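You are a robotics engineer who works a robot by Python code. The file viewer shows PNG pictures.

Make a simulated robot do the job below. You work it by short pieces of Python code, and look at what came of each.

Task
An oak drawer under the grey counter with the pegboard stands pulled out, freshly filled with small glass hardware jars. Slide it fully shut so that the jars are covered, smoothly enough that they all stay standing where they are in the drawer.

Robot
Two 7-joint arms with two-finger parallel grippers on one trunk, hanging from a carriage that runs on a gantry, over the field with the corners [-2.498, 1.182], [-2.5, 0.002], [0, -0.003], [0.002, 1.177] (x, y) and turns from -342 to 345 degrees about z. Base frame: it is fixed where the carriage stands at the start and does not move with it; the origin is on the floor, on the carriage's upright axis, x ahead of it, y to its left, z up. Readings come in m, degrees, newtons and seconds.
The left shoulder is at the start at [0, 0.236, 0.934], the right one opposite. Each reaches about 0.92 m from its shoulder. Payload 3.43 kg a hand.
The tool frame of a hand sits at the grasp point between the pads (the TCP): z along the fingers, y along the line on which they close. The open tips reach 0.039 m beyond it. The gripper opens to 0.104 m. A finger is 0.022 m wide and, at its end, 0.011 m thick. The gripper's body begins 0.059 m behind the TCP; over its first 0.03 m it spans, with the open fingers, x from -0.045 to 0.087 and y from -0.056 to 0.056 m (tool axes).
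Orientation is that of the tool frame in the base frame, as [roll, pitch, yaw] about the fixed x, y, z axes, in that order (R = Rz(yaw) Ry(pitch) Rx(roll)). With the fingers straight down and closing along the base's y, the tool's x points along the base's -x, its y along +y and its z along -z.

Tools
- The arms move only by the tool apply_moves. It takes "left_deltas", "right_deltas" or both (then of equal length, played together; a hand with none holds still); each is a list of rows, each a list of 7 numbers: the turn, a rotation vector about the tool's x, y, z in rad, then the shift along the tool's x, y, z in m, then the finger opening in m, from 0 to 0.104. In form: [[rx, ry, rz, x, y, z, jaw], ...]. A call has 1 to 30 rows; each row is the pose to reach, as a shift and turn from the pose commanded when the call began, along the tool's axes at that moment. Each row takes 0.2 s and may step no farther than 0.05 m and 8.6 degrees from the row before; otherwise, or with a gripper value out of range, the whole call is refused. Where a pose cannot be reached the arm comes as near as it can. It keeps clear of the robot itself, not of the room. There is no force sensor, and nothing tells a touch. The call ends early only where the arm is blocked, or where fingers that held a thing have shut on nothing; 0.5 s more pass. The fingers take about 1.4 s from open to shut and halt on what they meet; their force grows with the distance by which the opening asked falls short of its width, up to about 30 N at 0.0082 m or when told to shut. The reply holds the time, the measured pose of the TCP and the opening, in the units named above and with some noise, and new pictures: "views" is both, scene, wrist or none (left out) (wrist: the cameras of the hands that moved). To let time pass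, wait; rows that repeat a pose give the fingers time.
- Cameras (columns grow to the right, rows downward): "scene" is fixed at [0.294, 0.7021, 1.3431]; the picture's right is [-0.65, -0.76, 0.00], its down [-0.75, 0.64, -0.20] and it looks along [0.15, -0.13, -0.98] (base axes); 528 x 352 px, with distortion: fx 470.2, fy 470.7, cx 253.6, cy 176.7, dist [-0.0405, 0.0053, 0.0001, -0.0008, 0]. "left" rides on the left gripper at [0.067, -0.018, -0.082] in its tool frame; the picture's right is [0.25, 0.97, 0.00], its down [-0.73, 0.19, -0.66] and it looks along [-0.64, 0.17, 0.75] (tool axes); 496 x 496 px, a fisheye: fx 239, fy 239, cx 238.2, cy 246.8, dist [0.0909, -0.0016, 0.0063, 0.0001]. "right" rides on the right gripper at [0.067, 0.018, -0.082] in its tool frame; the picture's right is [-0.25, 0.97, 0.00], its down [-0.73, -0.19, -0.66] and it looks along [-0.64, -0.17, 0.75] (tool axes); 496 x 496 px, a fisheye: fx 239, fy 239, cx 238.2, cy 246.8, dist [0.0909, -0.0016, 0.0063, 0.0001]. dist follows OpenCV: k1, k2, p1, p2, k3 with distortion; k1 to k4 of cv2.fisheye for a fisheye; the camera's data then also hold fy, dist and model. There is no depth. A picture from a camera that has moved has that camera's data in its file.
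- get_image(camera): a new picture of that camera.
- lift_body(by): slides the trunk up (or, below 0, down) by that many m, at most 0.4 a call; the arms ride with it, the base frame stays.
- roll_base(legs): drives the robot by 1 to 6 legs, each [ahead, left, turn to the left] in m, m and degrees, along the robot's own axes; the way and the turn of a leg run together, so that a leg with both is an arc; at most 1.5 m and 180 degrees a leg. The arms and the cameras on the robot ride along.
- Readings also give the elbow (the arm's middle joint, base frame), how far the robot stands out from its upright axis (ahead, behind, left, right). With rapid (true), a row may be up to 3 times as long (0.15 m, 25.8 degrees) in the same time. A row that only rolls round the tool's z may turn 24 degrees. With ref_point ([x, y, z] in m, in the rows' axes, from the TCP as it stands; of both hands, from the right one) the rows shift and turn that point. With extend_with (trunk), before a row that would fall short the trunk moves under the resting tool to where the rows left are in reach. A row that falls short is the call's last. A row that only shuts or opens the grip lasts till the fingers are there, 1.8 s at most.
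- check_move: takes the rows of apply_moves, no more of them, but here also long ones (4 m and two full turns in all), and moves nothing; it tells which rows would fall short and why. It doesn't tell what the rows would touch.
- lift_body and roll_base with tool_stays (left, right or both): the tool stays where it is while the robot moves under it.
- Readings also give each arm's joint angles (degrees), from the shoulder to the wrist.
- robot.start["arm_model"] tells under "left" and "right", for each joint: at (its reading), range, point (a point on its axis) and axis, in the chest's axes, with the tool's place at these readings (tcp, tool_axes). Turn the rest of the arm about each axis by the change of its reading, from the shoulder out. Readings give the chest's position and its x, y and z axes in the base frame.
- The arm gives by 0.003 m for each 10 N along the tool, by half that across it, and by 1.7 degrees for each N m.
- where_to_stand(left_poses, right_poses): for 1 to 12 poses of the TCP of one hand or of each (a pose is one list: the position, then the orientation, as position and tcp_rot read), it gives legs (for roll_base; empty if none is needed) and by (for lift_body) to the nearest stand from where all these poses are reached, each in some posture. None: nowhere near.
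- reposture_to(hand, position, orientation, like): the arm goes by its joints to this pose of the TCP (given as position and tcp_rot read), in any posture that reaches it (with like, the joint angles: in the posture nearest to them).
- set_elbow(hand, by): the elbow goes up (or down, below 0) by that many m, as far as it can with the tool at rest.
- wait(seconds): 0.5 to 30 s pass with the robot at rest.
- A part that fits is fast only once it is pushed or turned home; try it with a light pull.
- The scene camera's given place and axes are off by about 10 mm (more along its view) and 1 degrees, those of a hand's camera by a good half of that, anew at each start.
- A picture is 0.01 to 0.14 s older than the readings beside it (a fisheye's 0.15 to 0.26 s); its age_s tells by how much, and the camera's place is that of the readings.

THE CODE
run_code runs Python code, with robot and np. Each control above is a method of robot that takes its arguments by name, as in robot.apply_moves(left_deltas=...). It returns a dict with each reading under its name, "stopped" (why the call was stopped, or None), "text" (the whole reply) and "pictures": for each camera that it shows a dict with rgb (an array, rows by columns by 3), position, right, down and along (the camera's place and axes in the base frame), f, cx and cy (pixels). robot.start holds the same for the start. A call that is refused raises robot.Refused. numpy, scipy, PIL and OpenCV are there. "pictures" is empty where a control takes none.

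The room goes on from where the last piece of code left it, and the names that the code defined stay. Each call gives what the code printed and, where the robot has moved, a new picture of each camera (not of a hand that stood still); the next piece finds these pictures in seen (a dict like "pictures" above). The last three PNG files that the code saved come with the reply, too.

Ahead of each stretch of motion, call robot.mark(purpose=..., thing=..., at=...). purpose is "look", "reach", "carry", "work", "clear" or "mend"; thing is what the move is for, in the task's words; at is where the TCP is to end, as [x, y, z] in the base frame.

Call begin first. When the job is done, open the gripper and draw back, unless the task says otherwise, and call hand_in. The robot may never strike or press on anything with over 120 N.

Request:
begin()

```text
The code runs in /workdir/runs/start0.
time_s: 0.0
left_position: [0.3697, 0.5377, 0.5592]
left_tcp_rot: [-179.9, 0.0, -180.0]
left_grip_width: 0.1038
left_joint angles: [39.3, 0.3, 31.3, 82.4, 117.1, 151.3, 77.8]
left_elbow: [0.0912, 0.3116, 0.6542]
right_position: [0.4763, 0.0195, 0.595]
right_tcp_rot: [179.9, 0.0, -179.9]
right_grip_width: 0.1042
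right_joint angles: [-28.2, 28.3, 1.0, 88.2, 108.0, 161.5, 136.2]
right_elbow: [0.167, -0.1474, 0.6686]
trunk travel left (down, up): [-0.187, 0.453]
robot x, y, heading: [-0.0004, -0.0042, -0.0]
stands out: [0.539, 0.1, 0.604, 0.332]
chest position: [-0.0004, -0.0009, 0.9342]
chest axes: [[1.0, 0.0, 0.0], [0.0, 1.0, 0.0], [0.0, 0.0, 1.0]]
at 0 s; pictures: scene, right, left
```

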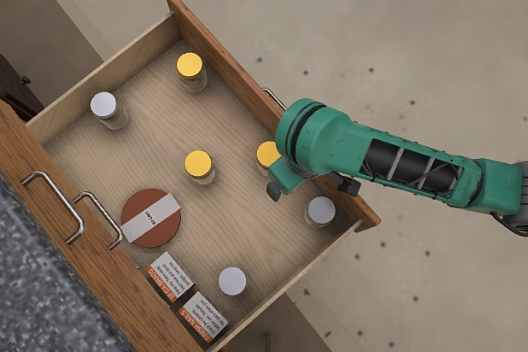

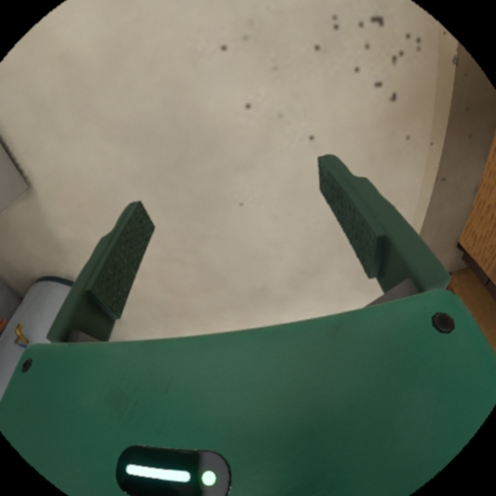

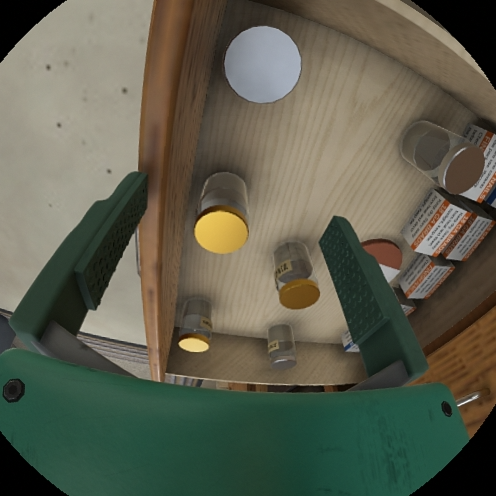

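```python
import cv2, pprint
from PIL import Image
S=robot.start
print(S.keys())
for k,p in S['pictures'].items():
    print(k,{a:(b if a!='rgb' else b.shape) for a,b in p.items()})
pprint.pprint(S['arm_model'])
for k in ['scene','left']:
    im=Image.fromarray(S['pictures'][k]['rgb']); im.save(f'{k}0.png')
    im.resize((im.width*3,im.height*3),Image.LANCZOS).save(f'{k}0_big.png')
```

```text
dict_keys(['stopped', 'text', 'time_s', 'left_position', 'left_tcp_rot', 'left_grip_width', 'left_joint angles', 'left_elbow', 'right_position', 'right_tcp_rot', 'right_grip_width', 'right_joint angles', 'right_elbow', 'trunk travel left (down, up)', 'robot x, y, heading', 'stands out', 'chest position', 'chest axes', 'pictures', 'arm_model'])
scene {'position': array([0.294 , 0.7021, 1.3431]), 'right': array([-0.648 , -0.7617,  0.    ]), 'down': array([-0.7467,  0.6352, -0.1975]), 'along': array([ 0.1504, -0.128 , -0.9803]), 'f': 470.2, 'cx': 253.6, 'cy': 176.7, 'fy': 470.7, 'dist': array([-0.0405,  0.0053,  0.0001, -0.0008,  0.    ]), 'model': 'radial', 'age_s': 0.068, 'rgb': (352, 528, 3)}
right {'position': array([0.4089, 0.0378, 0.677 ]), 'right': array([ 2.533e-01,  9.674e-01, -5.000e-04]), 'down': array([ 0.7291, -0.1906,  0.6573]), 'along': array([ 0.6358, -0.1668, -0.7536]), 'f': 239.0, 'cx': 238.2, 'cy': 246.8, 'fy': 239.0, 'dist': array([ 0.0909, -0.0016,  0.0063,  0.0001]), 'model': 'fisheye', 'age_s': 0.214, 'rgb': (496, 496, 3)}
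left {'position': array([0.3019, 0.5206, 0.6398]), 'right': array([-0.2515,  0.9679,  0.0011]), 'down': array([0.7292, 0.1888, 0.6577]), 'along': array([ 0.6364,  0.1662, -0.7532]), 'f': 239.0, 'cx': 238.2, 'cy': 246.8, 'fy': 239.0, 'dist': array([ 0.0909, -0.0016,  0.0063,  0.0001]), 'model': 'fisheye', 'age_s': 0.229, 'rgb': (496, 496, 3)}
{'left': {'at': [39.27, 0.34, 31.32, 82.4, 117.09, 151.29, 77.82],
          'axis': [[0.0, 0.0, 1.0],
                   [0.633, -0.7741, 0.0],
                   [0.633, -0.7741, 0.0],
                   [0.633, -0.7741, 0.0],
                   [-0.7069, -0.5781, -0.4075],
                   [-0.8464, -0.1827, 0.5001],
                   [0.0, -0.0001, 1.0]],
          'point': [[0.0, 0.2359, 0.1028],
                    [0.0, 0.2359, 0.0],
                    [0.0007, 0.2365, -0.1617],
                    [0.0911, 0.3104, -0.2796],
                    [0.1882, 0.3898, -0.2648],
                    [0.3692, 0.5378, -0.1604],
                    [0.3692, 0.5378, -0.2304]],
          'range': [[-107.0, 107.0],
                    [-66.0, 124.0],
                    [-26.0, 95.0],
                    [2.0, 147.0],
                    [-164.0, 164.0],
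                    [-164.0, 164.0],
                    [-172.0, 172.0]],
          'slides': [False, False, False, False, False, False, False],
          'tcp': [0.3692, 0.5378, -0.3749],
          'tool_axes': [[-1.0, 0.0, 0.0],
                        [0.0, 1.0, 0.0001],
                        [0.0, 0.0001, -1.0]]},
 'right': {'at': [-28.18, 28.26, 1.01, 88.17, 108.03, 161.5, 136.21],
           'axis': [[0.0, 0.0, -1.0],
                    [0.4723, -0.8814, 0.0],
                    [0.4723, -0.8814, 0.0],
                    [0.4723, -0.8814, 0.0],
                    [0.7822, 0.4191, 0.4609],
                    [0.5992, 0.6251, -0.5002],
                    [0.0, -0.0001, -1.0]],
           'point': [[0.0, -0.2359, 0.1028],
                     [0.0, -0.2359, 0.0],
                     [0.0675, -0.1997, -0.1424],
                     [0.166, -0.1469, -0.2651],
                     [0.2756, -0.0883, -0.2429],
                     [0.4759, 0.0191, -0.1248],
                     [0.4759, 0.0191, -0.1948]],
           'range': [[-107.0, 107.0],
                     [-66.0, 124.0],
                     [-26.0, 95.0],
                     [2.0, 147.0],
                     [-164.0, 164.0],
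                     [-164.0, 164.0],
                     [-172.0, 172.0]],
           'slides': [False, False, False, False, False, False, False],
           'tcp': [0.4759, 0.019, -0.3393],
           'tool_axes': [[-1.0, 0.0, 0.0],
                         [0.0, 1.0, -0.0001],
                         [0.0, -0.0001, -1.0]]}}
at 0 s; pictures: scene0_big.png, left0.png, left0_big.png
```

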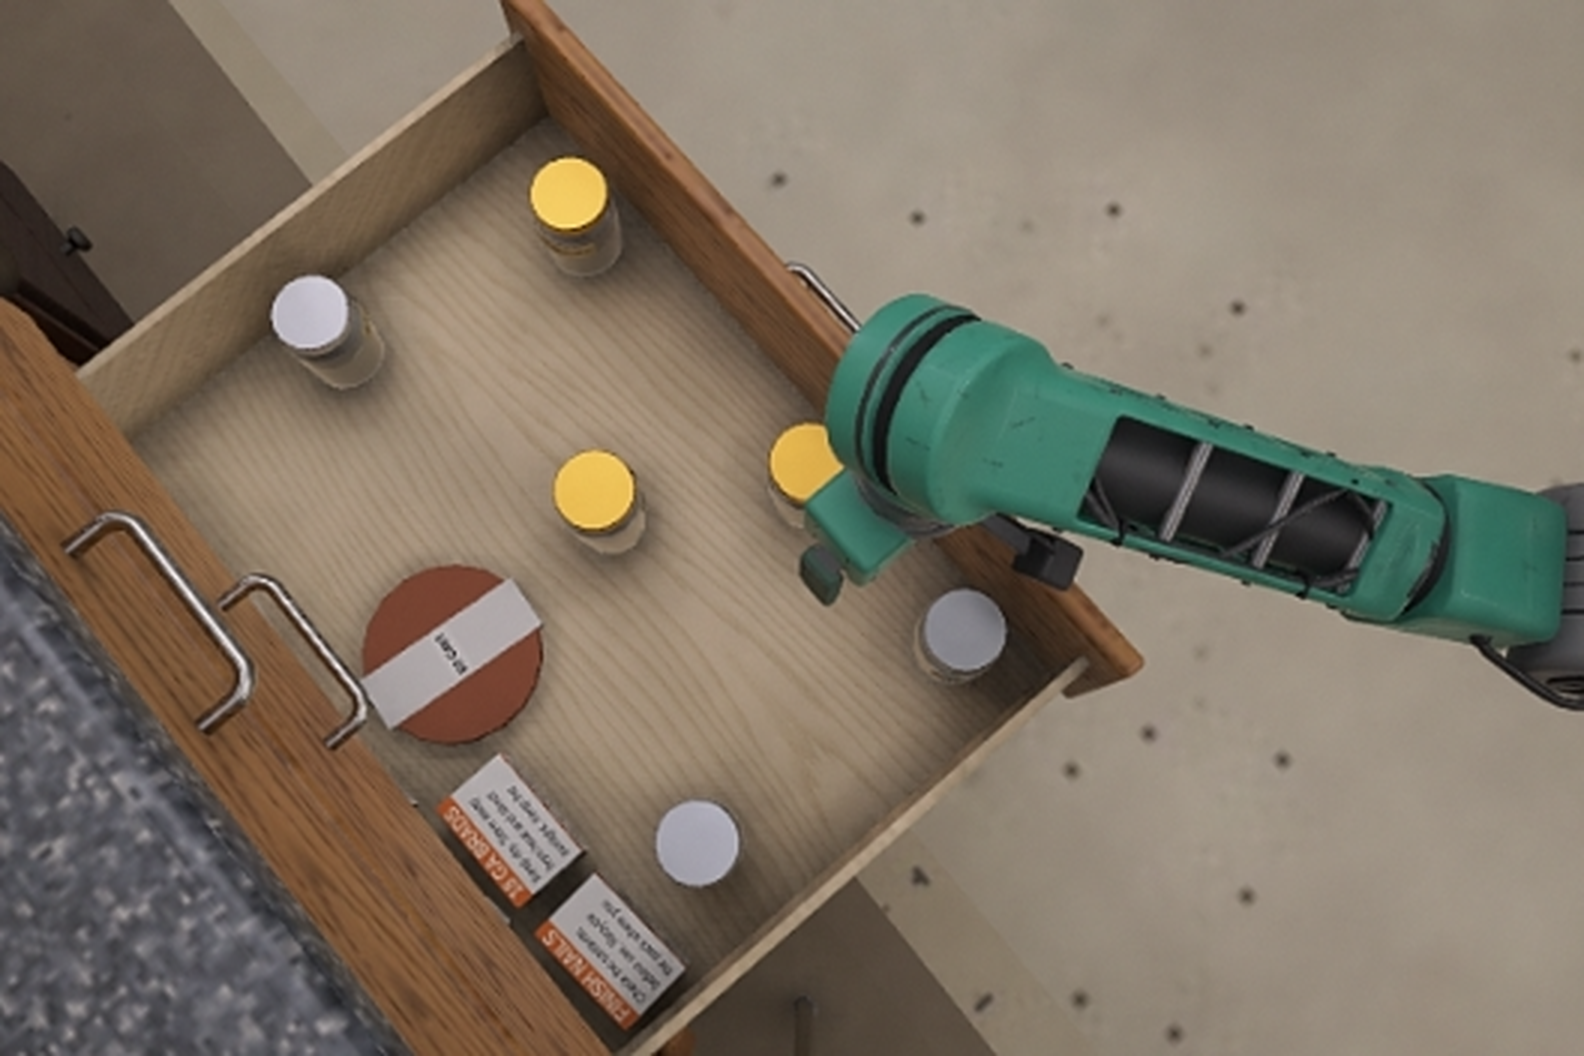

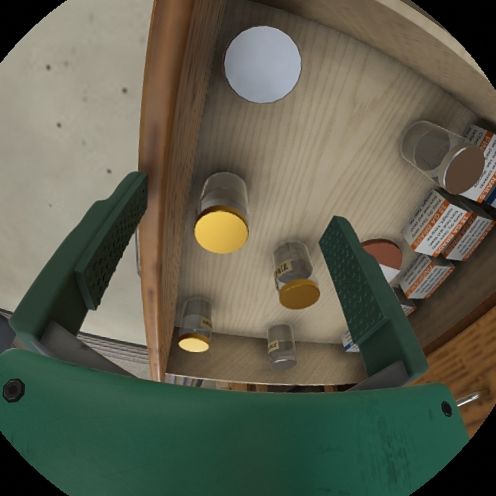

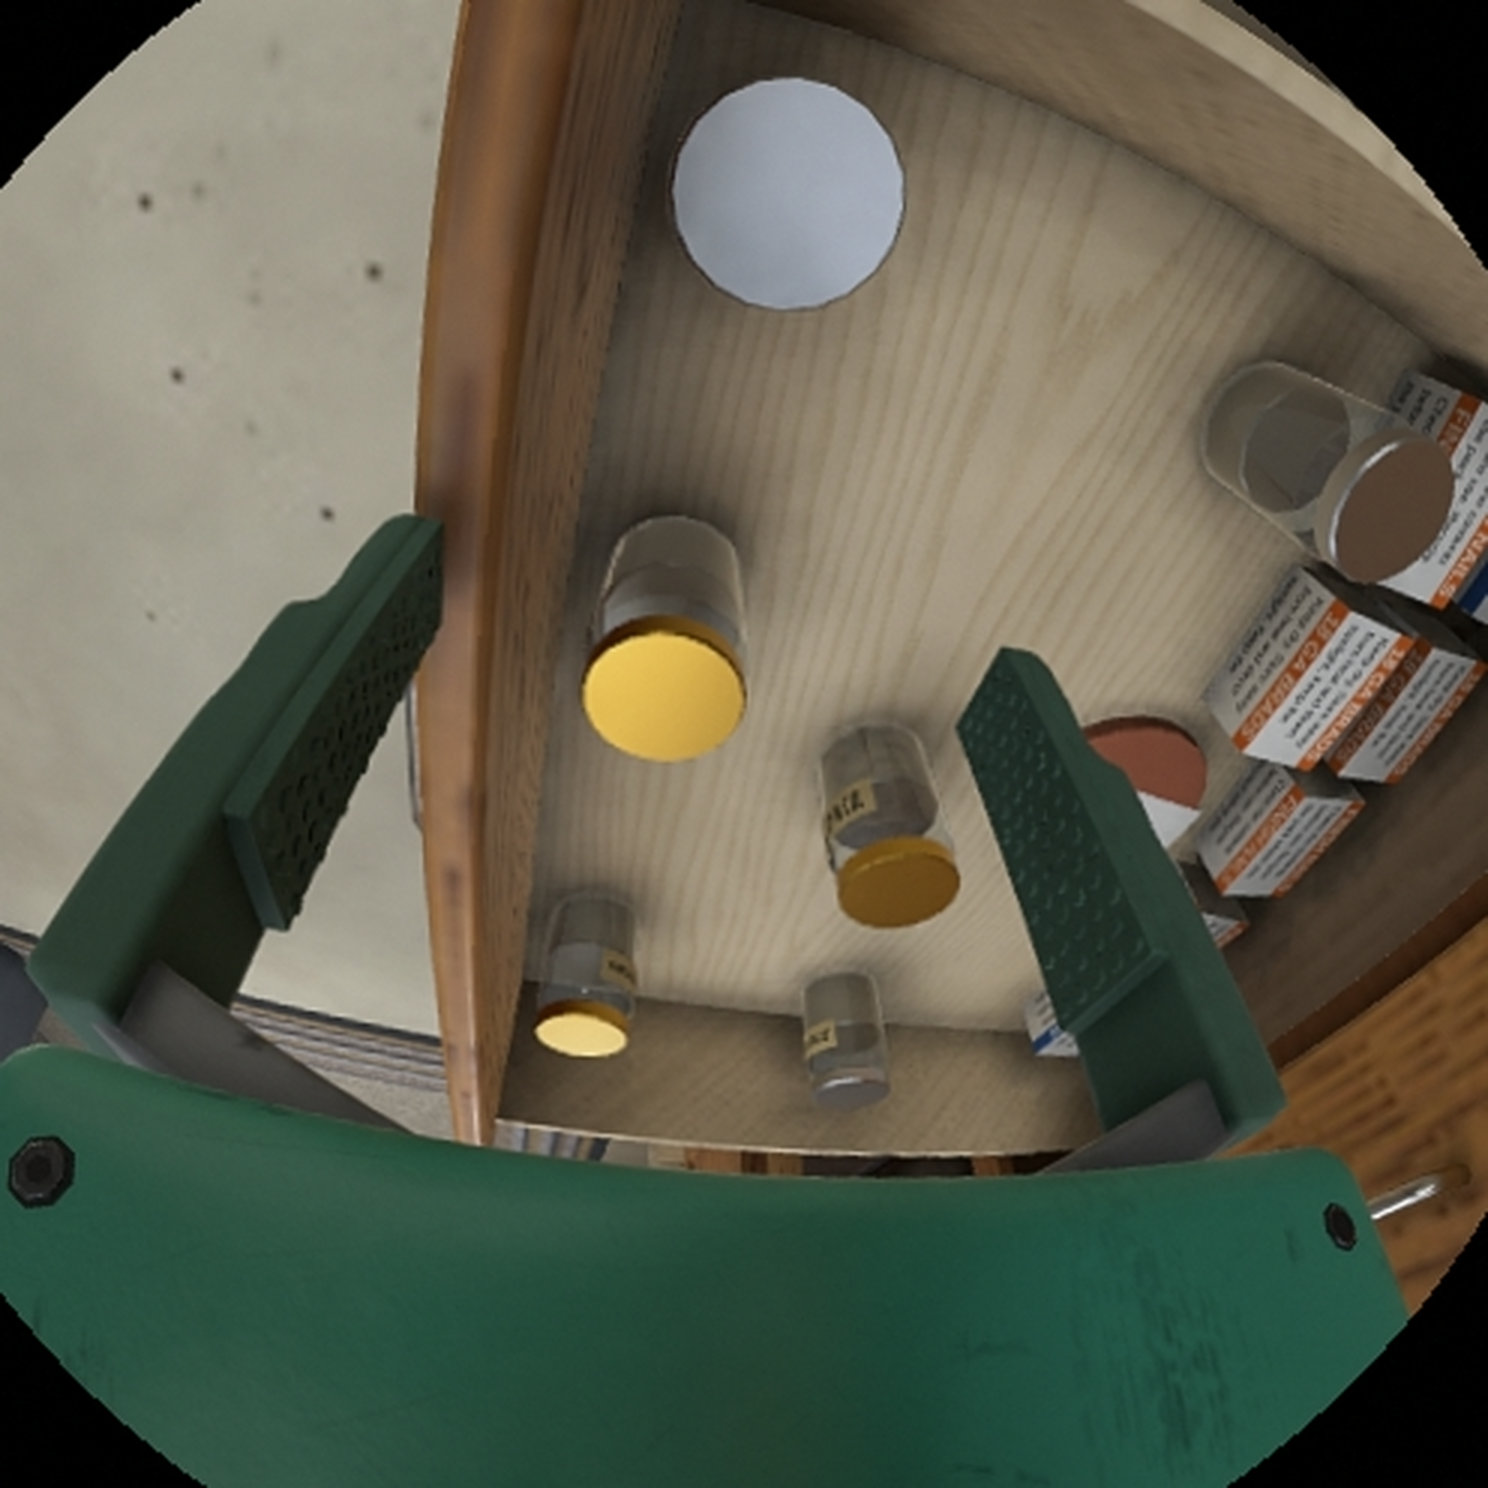

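```python
from scipy.spatial.transform import Rotation as Rot
np.set_printoptions(precision=4,suppress=True)
def KK(p): return np.array([[p['f'],0,p['cx']],[0,p['fy'],p['cy']],[0,0,1.]])
def RR(p): return np.array([p['right'],p['down'],p['along']]).T
def ray(p,uv,s=1):
    uv=(np.array(uv,float)+0.5)/s-0.5
    a=uv.reshape(1,1,2)
    if p['model']=='fisheye':
        x=(uv[0]-p['cx'])/p['f']; y=(uv[1]-p['cy'])/p['fy']; td=np.hypot(x,y); k=p['dist']; t=td
        for _ in range(30):
            t-= (t*(1+k[0]*t**2+k[1]*t**4+k[2]*t**6+k[3]*t**8)-td)/(1+3*k[0]*t**2+5*k[1]*t**4+7*k[2]*t**6+9*k[3]*t**8)
        d=np.array([np.sin(t)*x/td,np.sin(t)*y/td,np.cos(t)])
    else:
        n=cv2.undistortPoints(a,KK(p),np.array(p['dist'])).ravel(); d=np.array([n[0],n[1],1])
    d=RR(p)@d
    return np.array(p['position']),d/np.linalg.norm(d)
def proj(p,P):
    P=np.atleast_2d(P); c=(P-p['position'])@RR(p)
    if p['model']=='fisheye':
        r=np.hypot(c[:,0],c[:,1]); t=np.arctan2(r,c[:,2]); k=p['dist']
        td=t*(1+k[0]*t**2+k[1]*t**4+k[2]*t**6+k[3]*t**8)
        return np.c_[p['cx']+p['f']*td*c[:,0]/r,p['cy']+p['fy']*td*c[:,1]/r]
    x=c[:,0]/c[:,2]; y=c[:,1]/c[:,2]; k=p['dist']; r2=x*x+y*y
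    f=1+k[0]*r2+k[1]*r2**2+k[4]*r2**3
    xd=x*f+2*k[2]*x*y+k[3]*(r2+2*x*x); yd=y*f+k[2]*(r2+2*y*y)+2*k[3]*x*y
    return np.c_[p['cx']+p['f']*xd,p['cy']+p['fy']*yd]
def tri(*rays):
    A=np.zeros((3,3));b=np.zeros(3)
    for o,d in rays:
        M=np.eye(3)-np.outer(d,d);A+=M;b+=M@o
    P=np.linalg.solve(A,b)
    return P,[np.linalg.norm(np.cross(P-o,d)) for o,d in rays]
def onpl(r,ax,v):
    o,d=r; return o+d*(v-o[ax])/d[ax]
sc0=S['pictures']['scene']; l0=S['pictures']['left']
pairs={'w_front':((964,630),(788,193)),'y_front':((811,463),(665,696)),'y_mid':((594,490),(898,890)),'y_far':((569,193),(581,1035)),'w_far':((310,313),(851,1092)),'w_rear':((697,843),(1394,511)),'junction':((520,38),(497,1123)),'floorcorner':((549,118),(524,980))}
for k,(a,b) in pairs.items():
    print(k,*tri(ray(sc0,a,3),ray(l0,b,3)))
def crop(p,box,s,name):
    im=Image.fromarray(p['rgb']).crop(box); im.resize((im.width*s,im.height*s),Image.BICUBIC).save(name)
crop(sc0,(150,0,310,130),8,'a.png'); crop(sc0,(290,160,410,260),8,'b.png'); crop(l0,(100,160,220,400),5,'c.png')
```

```text
w_front [0.2973 0.5342 0.4781] [np.float64(0.0010694663267918577), np.float64(0.0010694663267918061)]
y_front [0.4412 0.5369 0.4604] [np.float64(0.003560521278037209), np.float64(0.0035605212780373675)]
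y_mid [0.5178 0.6537 0.4597] [np.float64(0.0030276193282518637), np.float64(0.003027619328251868)]
y_far [0.6896 0.5389 0.4589] [np.float64(0.003740312459691986), np.float64(0.0037403124596919867)]
w_far [0.7335 0.7223 0.4594] [np.float64(0.003672117099853773), np.float64(0.003672117099853786)]
w_rear [0.3052 0.743  0.4634] [np.float64(0.00165744385986919), np.float64(0.0016574438598690852)]
junction [0.7875 0.4977 0.4849] [np.float64(0.002646294598460697), np.float64(0.002646294598460779)]
floorcorner [0.7823 0.4976 0.3787] [np.float64(0.0038106504691369386), np.float64(0.0038106504691367746)]
at 0 s; pictures: a.png, b.png, c.png
```

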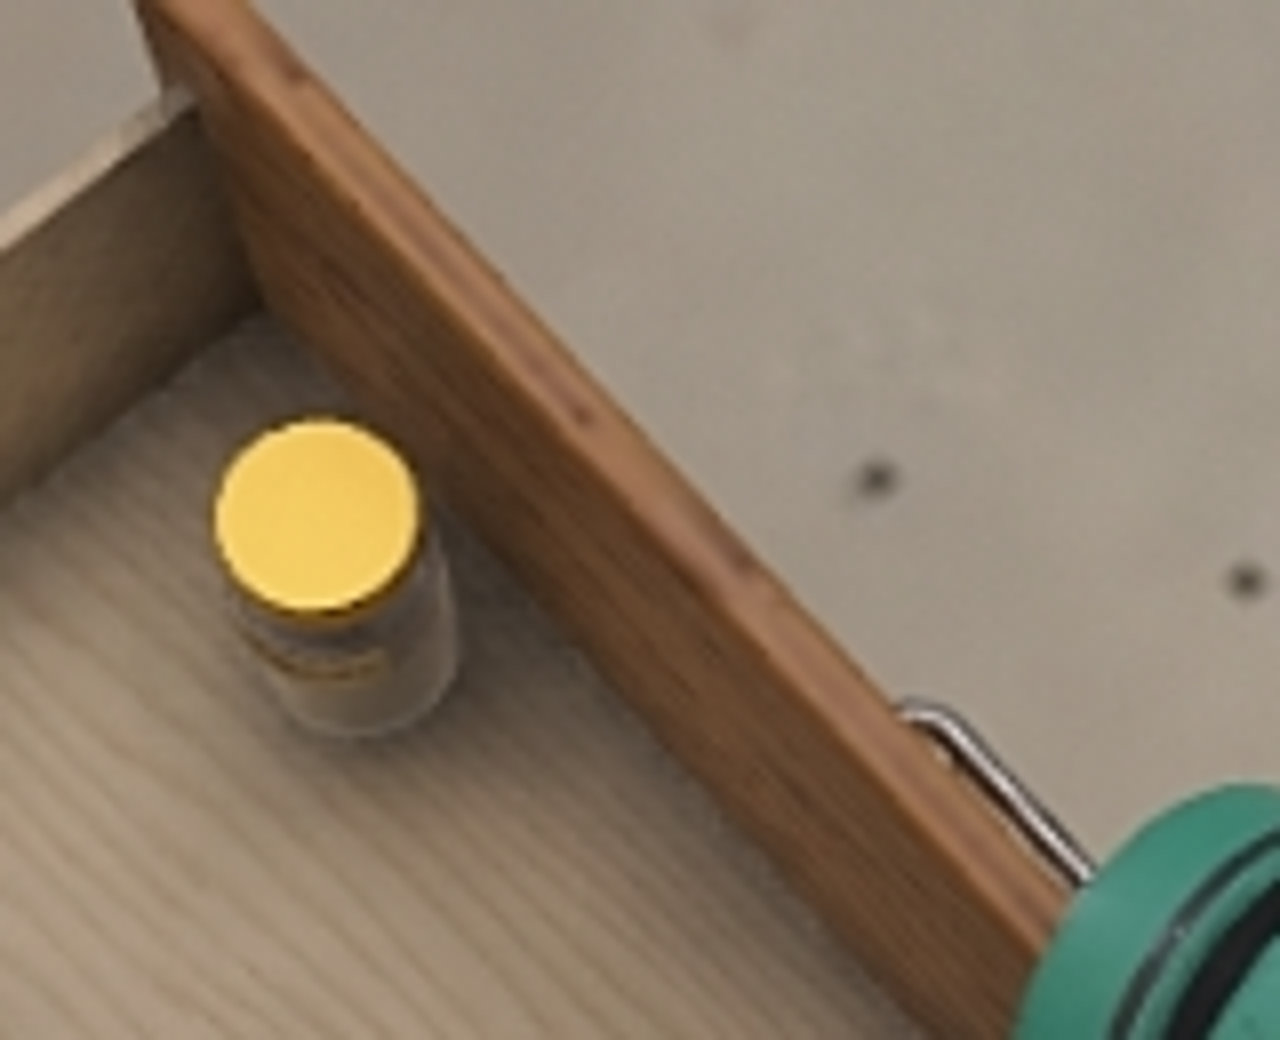

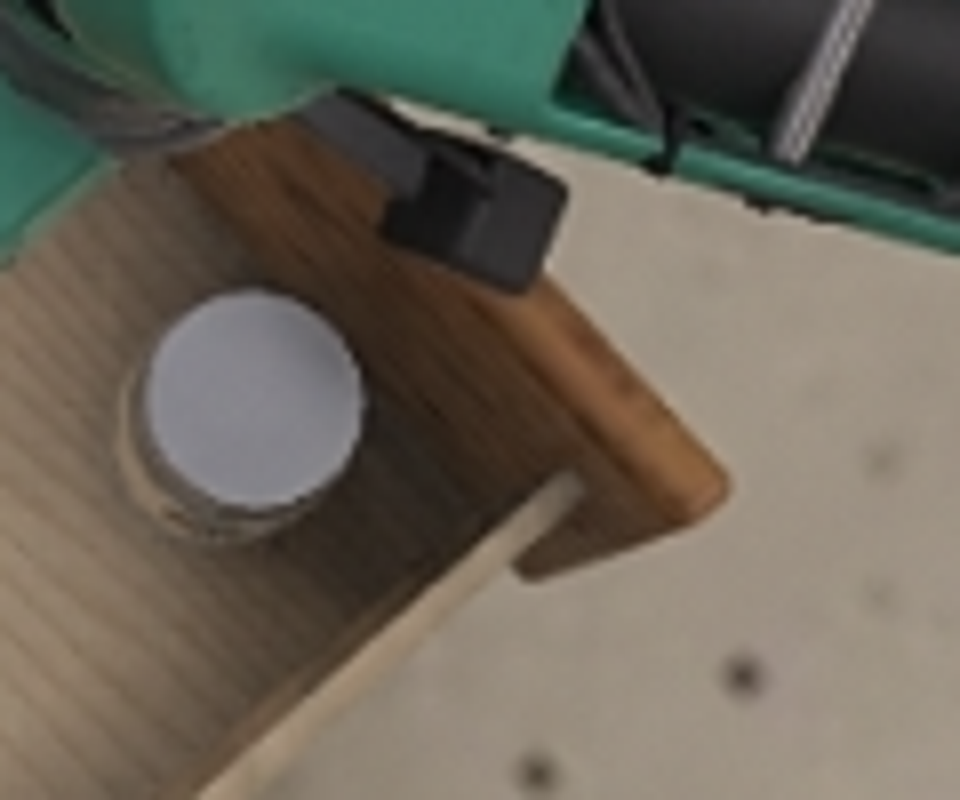

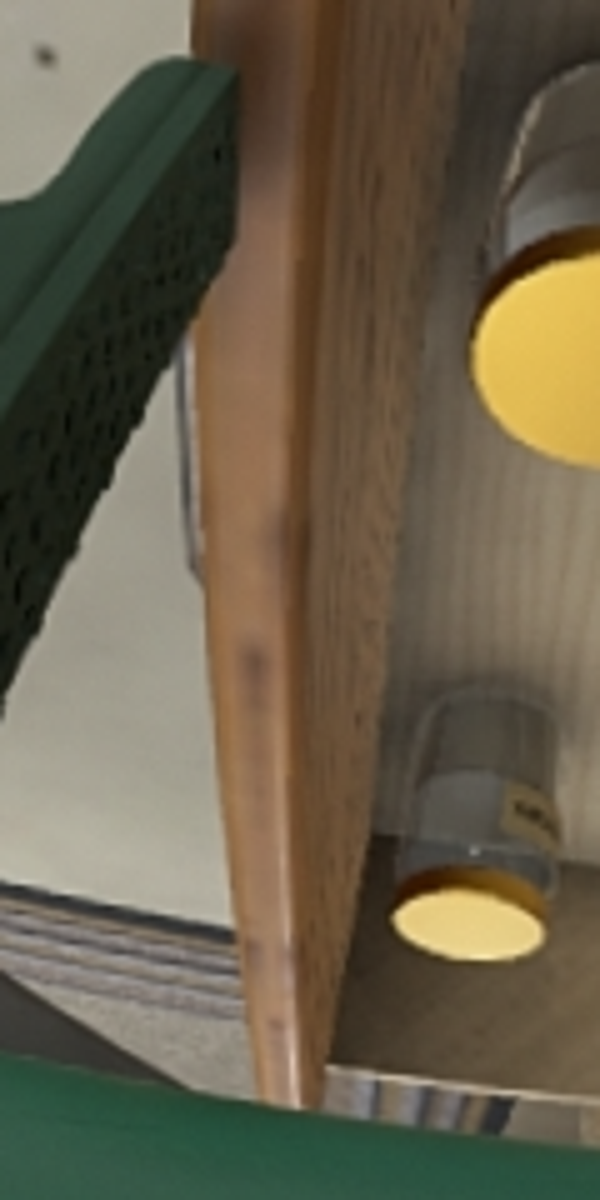

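```python
def cp(box,s,uv): return ((uv[0]+.5)/s-.5+box[0],(uv[1]+.5)/s-.5+box[1])
A=(150,0);B=(290,160);C=(100,160)
# knots on top of front
for a,c in [((743,563),(253,665)),((584,413),(256,965)),((296,75),(277,1028)),((743,563),(256,965)),((584,413),(277,1028))]:
    print('knot',*tri(ray(sc0,cp(A,8,a)),ray(l0,cp(C,5,c))))
for z in [0.485]:
    print('far side', onpl(ray(sc0,(516,37),3),2,z), onpl(ray(sc0,(82,377),3),2,z))
    print('near side', onpl(ray(sc0,cp(B,8,(572,482))),2,z), onpl(ray(sc0,(632,1052),3),2,z))
for z in [0.49,0.5,0.51,0.52,0.53]:
    print(z,'front outer scene',onpl(ray(sc0,cp(B,8,(735,480))),2,z),onpl(ray(sc0,cp(A,8,(250,0))),2,z),'inner',onpl(ray(sc0,cp(B,8,(685,527))),2,z),onpl(ray(sc0,cp(A,8,(150,0))),2,z))
    print('    left outer',[onpl(ray(l0,u,3),2,z) for u in [(462,0),(418,400),(420,830),(452,1130)]],'inner',[onpl(ray(l0,u,3),2,z) for u in [(575,0),(510,400),(478,830),(485,1130)]])
# bottom corner of front
print(onpl(ray(sc0,cp(B,8,(530,582))),1,0.50))
# handle
for z in [0.42,0.44,0.46]:
    print('handle',z,onpl(ray(sc0,cp(A,8,(945,720))),2,z),onpl(ray(sc0,cp(A,8,(1085,875))),2,z),onpl(ray(l0,cp(C,5,(183,360))),2,z),onpl(ray(l0,cp(C,5,(192,550))),2,z))
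# upper handles feet
for y in [0.83,0.85,0.87]:
    print(y,[onpl(ray(sc0,u,3),1,y) for u in [(70,550),(203,727),(224,604),(330,745)]])
```

```text
knot [0.6282 0.4535 0.4102] [np.float64(0.00486623837791117), np.float64(0.0048662383779112224)]
knot [0.6512 0.4783 0.4998] [np.float64(0.001226812012596262), np.float64(0.00122681201259625)]
knot [0.7818 0.4721 0.4732] [np.float64(0.0056578813415186936), np.float64(0.005657881341518785)]
knot [0.5867 0.4837 0.5263] [np.float64(0.003519647555431724), np.float64(0.0035196475554316233)]
knot [0.6416 0.4867 0.5218] [np.float64(0.0036137862390105114), np.float64(0.003613786239010514)]
far side [0.7903 0.4965 0.485 ] [0.7842 0.8563 0.485 ]
near side [0.2367 0.4922 0.485 ] [0.2397 0.8471 0.485 ]
0.49 front outer scene [0.2131 0.4647 0.49  ] [0.7972 0.4665 0.49  ] inner [0.2127 0.4807 0.49  ] [0.8137 0.4857 0.49  ]
    left outer [array([0.2751, 0.4686, 0.49  ]), array([0.3519, 0.4691, 0.49  ]), array([0.49  , 0.4697, 0.49  ]), array([0.8001, 0.4712, 0.49  ])] inner [array([0.2723, 0.4883, 0.49  ]), array([0.3484, 0.4889, 0.49  ]), array([0.4843, 0.4892, 0.49  ]), array([0.7881, 0.4933, 0.49  ])]
0.5 front outer scene [0.214  0.4674 0.5   ] [0.7913 0.4693 0.5   ] inner [0.2136 0.4833 0.5   ] [0.8076 0.4882 0.5   ]
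    left outer [array([0.2769, 0.4721, 0.5   ]), array([0.3485, 0.4725, 0.5   ]), array([0.4774, 0.4731, 0.5   ]), array([0.7669, 0.4745, 0.5   ])] inner [array([0.2743, 0.4905, 0.5   ]), array([0.3453, 0.491 , 0.5   ]), array([0.4721, 0.4913, 0.5   ]), array([0.7556, 0.4951, 0.5   ])]
0.51 front outer scene [0.215  0.4702 0.51  ] [0.7854 0.4721 0.51  ] inner [0.2146 0.4859 0.51  ] [0.8015 0.4908 0.51  ]
    left outer [array([0.2787, 0.4756, 0.51  ]), array([0.3452, 0.4759, 0.51  ]), array([0.4649, 0.4765, 0.51  ]), array([0.7336, 0.4778, 0.51  ])] inner [array([0.2763, 0.4927, 0.51  ]), array([0.3422, 0.4931, 0.51  ]), array([0.4599, 0.4934, 0.51  ]), array([0.7231, 0.497 , 0.51  ])]
0.52 front outer scene [0.2159 0.473  0.52  ] [0.7795 0.4748 0.52  ] inner [0.2156 0.4885 0.52  ] [0.7954 0.4933 0.52  ]
    left outer [array([0.2805, 0.479 , 0.52  ]), array([0.3419, 0.4794, 0.52  ]), array([0.4523, 0.4799, 0.52  ]), array([0.7003, 0.4811, 0.52  ])] inner [array([0.2782, 0.4948, 0.52  ]), array([0.3391, 0.4952, 0.52  ]), array([0.4477, 0.4955, 0.52  ]), array([0.6907, 0.4988, 0.52  ])]
0.53 front outer scene [0.2169 0.4758 0.53  ] [0.7736 0.4776 0.53  ] inner [0.2165 0.4911 0.53  ] [0.7893 0.4958 0.53  ]
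    left outer [array([0.2823, 0.4825, 0.53  ]), array([0.3385, 0.4828, 0.53  ]), array([0.4398, 0.4833, 0.53  ]), array([0.6671, 0.4844, 0.53  ])] inner [array([0.2802, 0.497 , 0.53  ]), array([0.336 , 0.4973, 0.53  ]), array([0.4356, 0.4976, 0.53  ]), array([0.6582, 0.5006, 0.53  ])]
[0.2207 0.5    0.4161]
handle 0.42 [0.5575 0.4393 0.42  ] [0.502  0.4395 0.42  ] [0.4949 0.4437 0.42  ] [0.5638 0.444  0.42  ]
handle 0.44 [0.5518 0.445  0.44  ] [0.4974 0.4452 0.44  ] [0.4773 0.4507 0.44  ] [0.5399 0.4509 0.44  ]
handle 0.46 [0.5461 0.4507 0.46  ] [0.4929 0.4509 0.46  ] [0.4598 0.4577 0.46  ] [0.5161 0.4579 0.46  ]
0.83 [array([0.5231, 0.83  , 0.8545]), array([0.4413, 0.83  , 0.8553]), array([0.5279, 0.83  , 0.6994]), array([0.4429, 0.83  , 0.7055])]
0.85 [array([0.5589, 0.85  , 0.7781]), array([0.4644, 0.85  , 0.779 ]), array([0.5645, 0.85  , 0.5988]), array([0.4662, 0.85  , 0.6058])]
0.87 [array([0.5947, 0.87  , 0.7016]), array([0.4874, 0.87  , 0.7027]), array([0.6011, 0.87  , 0.4981]), array([0.4895, 0.87  , 0.5061])]
at 0 s; pictures: none, as the robot has not moved
```

```python
from scipy.optimize import least_squares
M=S['arm_model']['left']
def fk(q,M=M):
    R=np.eye(3);t=np.zeros(3);pts=[]
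    for i in range(7):
        a=np.array(M['axis'][i]);a=a/np.linalg.norm(a);p=np.array(M['point'][i])
        pts.append(R@p+t)
        Ri=Rot.from_rotvec(a*np.radians(q[i]-M['at'][i])).as_matrix()
        t=R@(p-Ri@p)+t;R=R@Ri
    return R@np.array(M['tcp'])+t,R@np.array(M['tool_axes']).T,np.array(pts)
lo,hi=np.array(M['range']).T
def ik(P,R,q0,chest):
    def f(q):
        p,r,_=fk(q)
        return np.r_[(p+chest-P)*1000,Rot.from_matrix(r@R.T).as_rotvec()*300,(q-q0)*0.01]
    s=least_squares(f,np.clip(q0,lo+1,hi-1),bounds=(lo,hi))
    return s.x,np.linalg.norm(s.fun[:6])
R0=np.diag([-1.,1,-1])
def ori(th,ps):
    th,ps=np.radians([th,ps])
    y=np.array([0,np.sin(th),np.cos(th)]);z=np.cos(ps)*np.array([0,np.cos(th),-np.sin(th)])+np.sin(ps)*np.array([1,0,0])
    return np.c_[np.cross(y,z),y,z]
from scipy.spatial.transform import Slerp
ch=np.array(S['chest position']);P0=np.array(S['left_position'])
H=np.array([0.512,0.443,0.425])
for th,ps,dz in [(20,0,.17),(15,15,.15),(20,20,.15),(15,20,.16)]:
    Rg=ori(th,ps);G=H-0.022*Rg[:,2];pre=G-0.06*Rg[:,2]
    q=np.array(M['at']);sl=Slerp([0,1],Rot.from_matrix([R0,Rg]))
    print(th,ps,dz)
    for s in np.linspace(0,1,9)[1:]:
        q,e=ik(P0+(pre+[0,0,dz]-P0)*s,sl(s).as_matrix(),q,ch)
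        if s in(0.5,1): print('  ',q.round(0),round(e,2),fk(q)[2][5]+ch)
    for s in np.linspace(0,0.385,5):
        q,e=ik(G+[0,s,0],Rg,q,ch-[0,0,dz]);w=fk(q)[2]
        print('  ',q.round(0),round(e,2),w[3]+ch-[0,0,dz],np.linalg.norm(w[5]-w[1]).round(3))
for z in [0.87,0.9,0.92]: print(onpl(ray(sc0,(0,520),3),2,z),onpl(ray(sc0,(400,1045),3),2,z))
```

```text
20 0 0.17
   [ 12.  -2.  26.  91.  97. 131. 108.] 0.0 [0.4409 0.3288 0.7668]
   [ -8.  10.  19.  73.  63. 127. 126.] 0.0 [0.512  0.1644 0.6964]
   [ -2.  10.  17.  73.  71. 116. 132.] 0.0 [0.1347 0.2313 0.4783] 0.574
   [  9.  12.  16.  72.  79. 102. 136.] 0.0 [0.1391 0.2573 0.4803] 0.58
   [ 19.  17.  14.  67.  87.  89. 139.] 0.0 [0.1548 0.289  0.4912] 0.601
   [ 28.  28.  10.  57.  93.  77. 144.] 0.0 [0.1785 0.3308 0.5155] 0.636
   [ 36.  45.   2.  39.  94.  65. 153.] 0.0 [0.2095 0.3869 0.5683] 0.683
15 15 0.15
   [ 12.  -8.  23. 100. 107. 117. 114.] 0.0 [0.4023 0.3236 0.7468]
   [ -9.  -3.  15.  88.  73. 104. 140.] 0.0 [0.4353 0.1664 0.6491]
   [ -2.  -0.  13.  84.  78.  94. 145.] 0.0 [0.0726 0.233  0.4736] 0.542
   [ 10.   2.  13.  83.  87.  79. 147.] 0.0 [0.0787 0.2497 0.475 ] 0.548
   [ 22.   7.  11.  77.  94.  66. 148.] 0.0 [0.0992 0.2747 0.4824] 0.571
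   [ 31.  17.   9.  68.  99.  54. 150.] 0.0 [0.1282 0.3137 0.5001] 0.608
   [ 40.  32.   3.  52. 100.  42. 157.] 0.0 [0.1618 0.3688 0.5374] 0.657
20 20 0.15
   [ 14. -10.  23. 102. 112. 116. 113.] 0.0 [0.3896 0.3347 0.7545]
   [ -7.  -7.  16.  95.  82.  98. 140.] 0.0 [0.4106 0.1812 0.6703]
   [ -0.  -4.  14.  91.  87.  88. 144.] 0.0 [0.0539 0.2349 0.47  ] 0.516
   [ 12.  -2.  13.  89.  97.  74. 144.] 0.0 [0.0627 0.249  0.4716] 0.525
   [ 24.   4.  12.  83. 106.  61. 142.] 0.0 [0.0858 0.2733 0.4786] 0.551
   [ 34.  14.  10.  72. 114.  50. 141.] 0.0 [0.1163 0.3129 0.4954] 0.591
   [ 42.  29.   5.  57. 118.  39. 143.] 0.0 [0.1493 0.3682 0.5303] 0.643
15 20 0.16
   [ 13. -10.  23. 102. 110. 114. 114.] 0.0 [0.3897 0.3263 0.751 ]
   [ -8.  -7.  15.  94.  77.  98. 141.] 0.0 [0.4106 0.1739 0.6571]
   [ -1.  -4.  13.  90.  82.  87. 145.] 0.0 [0.0534 0.2342 0.4597] 0.521
   [ 12.  -2.  13.  88.  91.  73. 147.] 0.0 [0.0611 0.2478 0.4611] 0.528
   [ 23.   4.  12.  82. 100.  59. 146.] 0.0 [0.0838 0.2713 0.4676] 0.553
   [ 33.  14.  10.  72. 107.  48. 147.] 0.0 [0.1143 0.31   0.4837] 0.592
   [ 41.  28.   5.  57. 109.  36. 151.] 0.0 [0.1477 0.3649 0.5175] 0.644
[0.5405 0.8387 0.87  ] [0.3138 0.8376 0.87  ]
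[0.5249 0.83   0.9   ] [0.3125 0.829  0.9   ]
[0.5144 0.8243 0.92  ] [0.3117 0.8233 0.92  ]
at 0 s; pictures: none, as the robot has not moved
```

```python
cmdP=np.array([0.3694,0.5377,0.5592]);cmdR=R0.copy()
def rows_from(poses):
    return [[*Rot.from_matrix(cmdR.T@R).as_rotvec(),*(cmdR.T@(P-cmdP)),float(j)] for P,R,j in poses]
def go(poses,**k):
    global cmdP,cmdR
    r=robot.apply_moves(left_deltas=rows_from(poses),**k)
    cmdP,cmdR=poses[-1][0].copy(),poses[-1][1].copy()
    print(r['text']);print('cmd',cmdP)
    return r
def ss(s): return s*s*(3-2*s)
Rg=ori(20,20);G=H-0.022*Rg[:,2];pre=G-0.06*Rg[:,2];T=pre+[0,0,0.15]
sl=Slerp([0,1],Rot.from_matrix([R0,Rg]))
N=14;poses=[]
Cp=cmdP+[0.01,-0.03,0.045]
for i in range(1,N+1):
    s=ss(i/N)
    P=(1-s)**2*cmdP+2*s*(1-s)*Cp+s*s*T
    poses.append((P,sl(s).as_matrix(),0.104+(0.04-0.104)*s))
for P,R,j in poses:
    pts=np.array([[x,y,z] for x in(-.011,.011) for y in(-.063,.063) for z in (.039,)]+[[x,y,-.059] for x in(-.045,.087) for y in (-.075,.075)])
    W=pts@R.T+P; print(W[W[:,2].argmin()])
c=robot.check_move(left_deltas=rows_from(poses));print(c['text'])
```

```text
[0.3587 0.4745 0.5203]
[0.3598 0.4739 0.5207]
[0.3621 0.4726 0.5212]
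[0.3665 0.4702 0.5217]
[0.3733 0.4663 0.5222]
[0.383  0.4605 0.5227]
[0.3955 0.4527 0.5233]
[0.4105 0.443  0.5239]
[0.4272 0.4316 0.5248]
[0.4444 0.4194 0.5257]
[0.4606 0.4074 0.5267]
[0.4743 0.397  0.5275]
[0.4836 0.3897 0.5281]
[0.487  0.387  0.5283]
every row is in reach
at 0 s; pictures: scene
```

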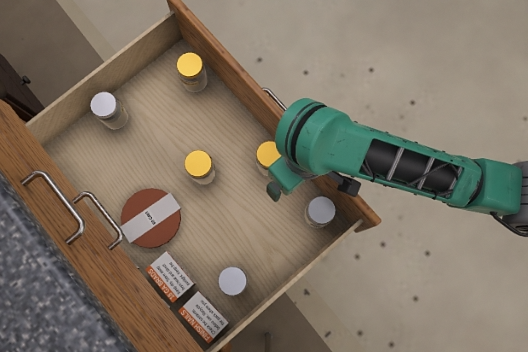

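```python
poses=[];Cp=cmdP+[0.01,-0.03,0.06]
for i in range(1,N+1):
    s=ss(i/N)
    poses.append(((1-s)**2*cmdP+2*s*(1-s)*Cp+s*s*T,sl(s).as_matrix(),0.104+(0.04-0.104)*s))
robot.mark(purpose="reach",thing="handle of the open oak drawer",at=[float(v) for v in G])
r1=go(poses,views="both")
```

```text
time_s: 3.2
left_position: [0.4831, 0.3713, 0.6021]
left_tcp_rot: [109.0, 6.7, 161.1]
left_grip_width: 0.0405
left_joint angles: [-7.5, -6.9, 14.5, 96.2, 81.8, 98.3, 139.5]
left_elbow: [0.0392, 0.2325, 0.6188]
right_position: [0.4762, 0.0194, 0.595]
right_tcp_rot: [179.9, 0.0, -179.9]
right_grip_width: 0.1042
right_joint angles: [-28.2, 28.3, 1.0, 88.2, 108.0, 161.5, 136.2]
right_elbow: [0.167, -0.1474, 0.6686]
left joints allow a turn about the tool's z of: [320.0, -30.0]
trunk travel left (down, up): [-0.187, 0.453]
robot x, y, heading: [-0.0004, -0.0042, -0.0]
stands out: [0.539, 0.097, 0.41, 0.332]
chest position: [-0.0004, -0.0009, 0.9342]
chest axes: [[1.0, 0.0, 0.0], [0.0, 1.0, 0.0], [0.0, 0.0, 1.0]]
cmd [0.484  0.3706 0.6014]
at 3 s; pictures: scene, left
```

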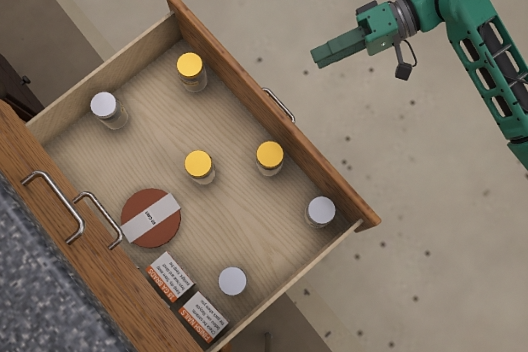

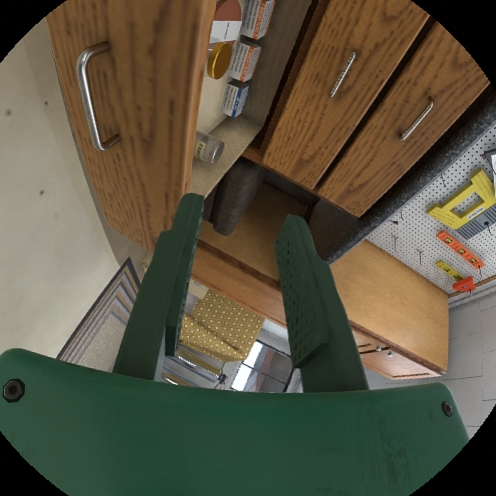

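```python
sc1=seen['scene'];l1=seen['left']
crop(l1,(55,25,155,170),8,'a.png');crop(sc1,(245,70,315,140),12,'b.png');crop(l1,(230,0,496,230),5,'c.png')
```

```text
at 3 s; pictures: a.png, b.png, c.png
```

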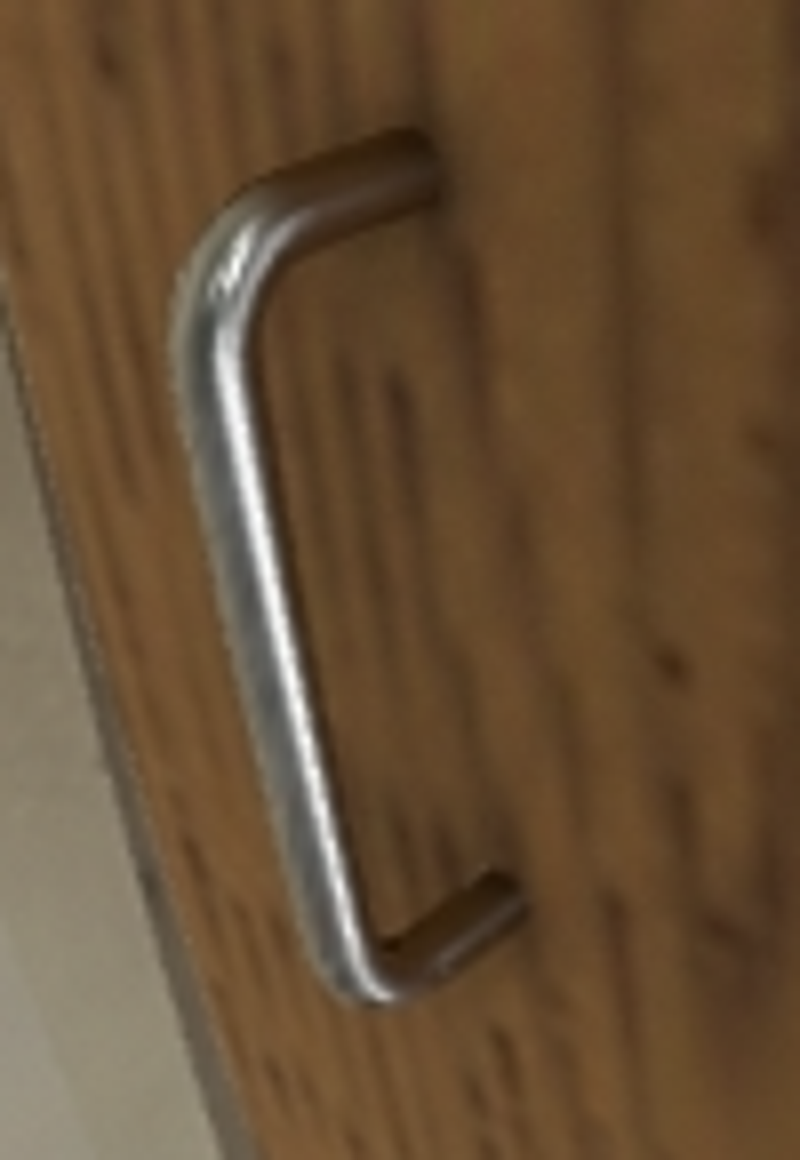

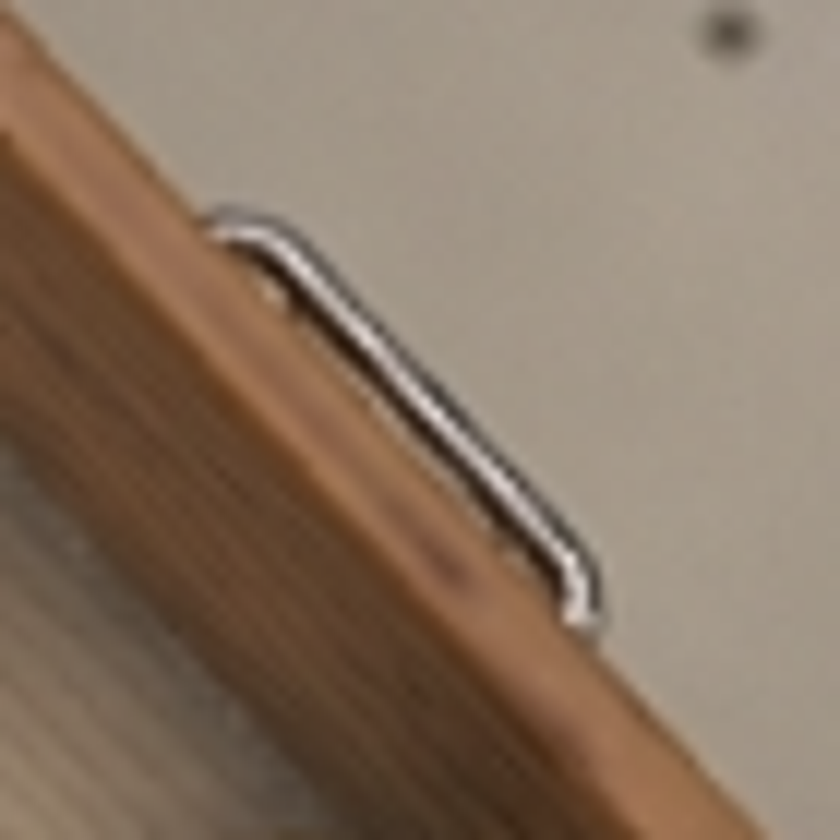

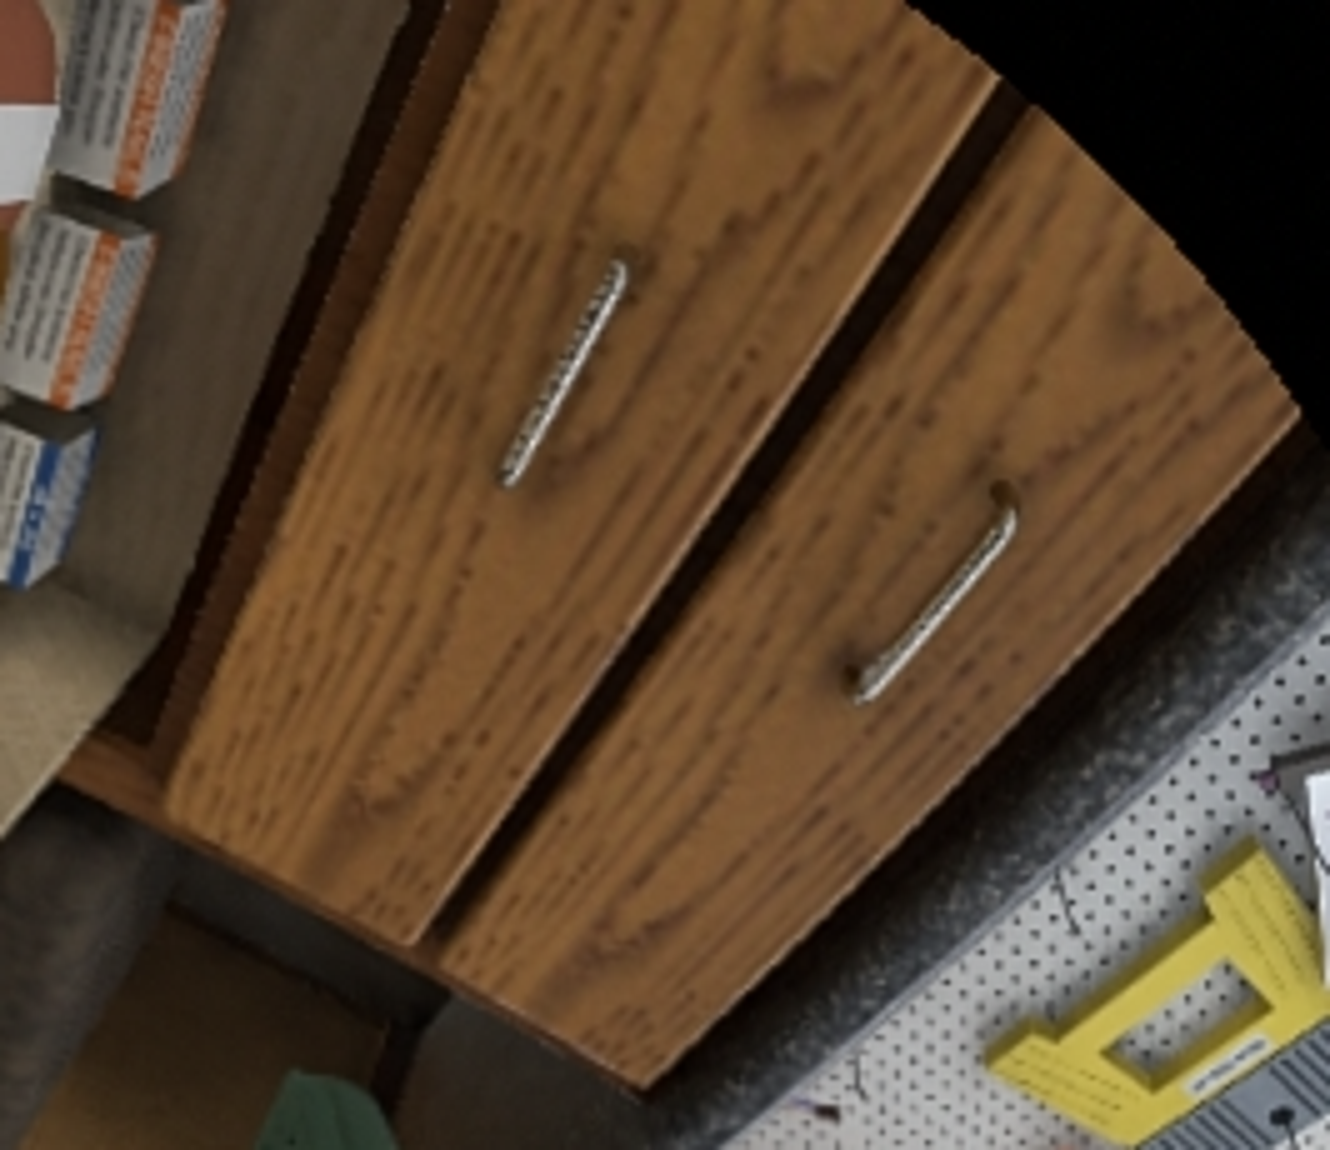

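```python
A=(55,25);B=(245,70);C=(230,0)
print('near bend',*tri(ray(sc1,cp(B,12,(580,590))),ray(l1,cp(A,8,(232,262)))))
print('far bend',*tri(ray(sc1,cp(B,12,(245,232))),ray(l1,cp(A,8,(365,978)))))
for y in (0.47,0.474,0.478): print('feet',onpl(ray(l1,cp(A,8,(412,165))),1,y),onpl(ray(l1,cp(A,8,(505,895))),1,y))
print('top handle feet',*tri(ray(sc1,(70,550),3),ray(l1,cp(C,5,(853,675)))),*tri(ray(sc1,(203,727),3),ray(l1,cp(C,5,(1000,490)))))
print('top handle bends',*tri(ray(sc1,(120,520),3),ray(l1,cp(C,5,(863,695)))),*tri(ray(sc1,(246,680),3),ray(l1,cp(C,5,(1008,517)))))
print('mid handle bends',*tri(ray(sc1,(260,580),3),ray(l1,cp(C,5,(510,478)))),*tri(ray(sc1,(362,708),3),ray(l1,cp(C,5,(618,270)))))
print('white far lid',*tri(ray(l0,(851,1092),3),ray(l1,(218,152))),*tri(ray(sc1,(310,313),3),ray(l1,(218,152))))
print('y mid lid',*tri(ray(l0,(898,890),3),ray(l1,(222,60))),*tri(ray(sc1,(594,490),3),ray(l1,(222,60))))
```

```text
near bend [0.4725 0.4439 0.4272] [np.float64(0.00195905087340638), np.float64(0.0019590508734064396)]
far bend [0.5618 0.4435 0.4263] [np.float64(0.0014326202618809678), np.float64(0.0014326202618809329)]
feet [0.4686 0.47   0.4253] [0.5676 0.47   0.4256]
feet [0.4706 0.474  0.4207] [0.5721 0.474  0.4211]
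feet [0.4725 0.478  0.4162] [0.5766 0.478  0.4165]
top handle feet [0.5588 0.8479 0.7834] [np.float64(0.0023587634039631774), np.float64(0.0023587634039629866)] [0.4644 0.8492 0.7817] [np.float64(0.0007707661188416439), np.float64(0.0007707661188414731)]
top handle bends [0.5556 0.8246 0.7841] [np.float64(0.0026817464342472883), np.float64(0.0026817464342473794)] [0.4675 0.8247 0.7826] [np.float64(0.0003469810227476092), np.float64(0.00034698102274762464)]
mid handle bends [0.5578 0.824  0.6165] [np.float64(0.001799758373818071), np.float64(0.0017997583738180612)] [0.4693 0.8241 0.6142] [np.float64(0.0006384876171807649), np.float64(0.000638487617180697)]
white far lid [0.7632 0.7401 0.4468] [np.float64(0.0014391068011391775), np.float64(0.001439106801138936)] [0.7405 0.7177 0.4557] [np.float64(0.0030621687346415773), np.float64(0.003062168734641674)]
y mid lid [0.5278 0.6637 0.4479] [np.float64(0.0008876106358242351), np.float64(0.0008876106358241616)] [0.522  0.651  0.4528] [np.float64(0.00032901137214096663), np.float64(0.0003290113721408477)]
at 3 s; pictures: none, as the robot has not moved
```

```python
Pm=np.array(r1['left_position']);Rm=Rot.from_euler('xyz',r1['left_tcp_rot'],degrees=True).as_matrix()
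def overlay(p,box,s,pts,name):
    im=np.array(Image.fromarray(p['rgb']).crop(box).resize(((box[2]-box[0])*s,(box[3]-box[1])*s),Image.BICUBIC))
    for u in proj(p,np.array(pts)):
        cv2.circle(im,(int((u[0]-box[0]+.5)*s),int((u[1]-box[1]+.5)*s)),4,(255,0,0),-1)
    Image.fromarray(im).save(name)
tips=np.array([[x,y,0.039] for x in(-.011,.011) for y in(-.02,.02)])@Rm.T+Pm
overlay(l1,(150,170,350,330),6,tips,'a.png');overlay(sc1,(295,10,395,90),10,tips,'b.png')
print(tips)
```

```text
[[0.5068 0.3953 0.572 ]
 [0.5068 0.409  0.6096]
 [0.4861 0.4024 0.5694]
 [0.4861 0.4161 0.607 ]]
at 3 s; pictures: a.png, b.png
```

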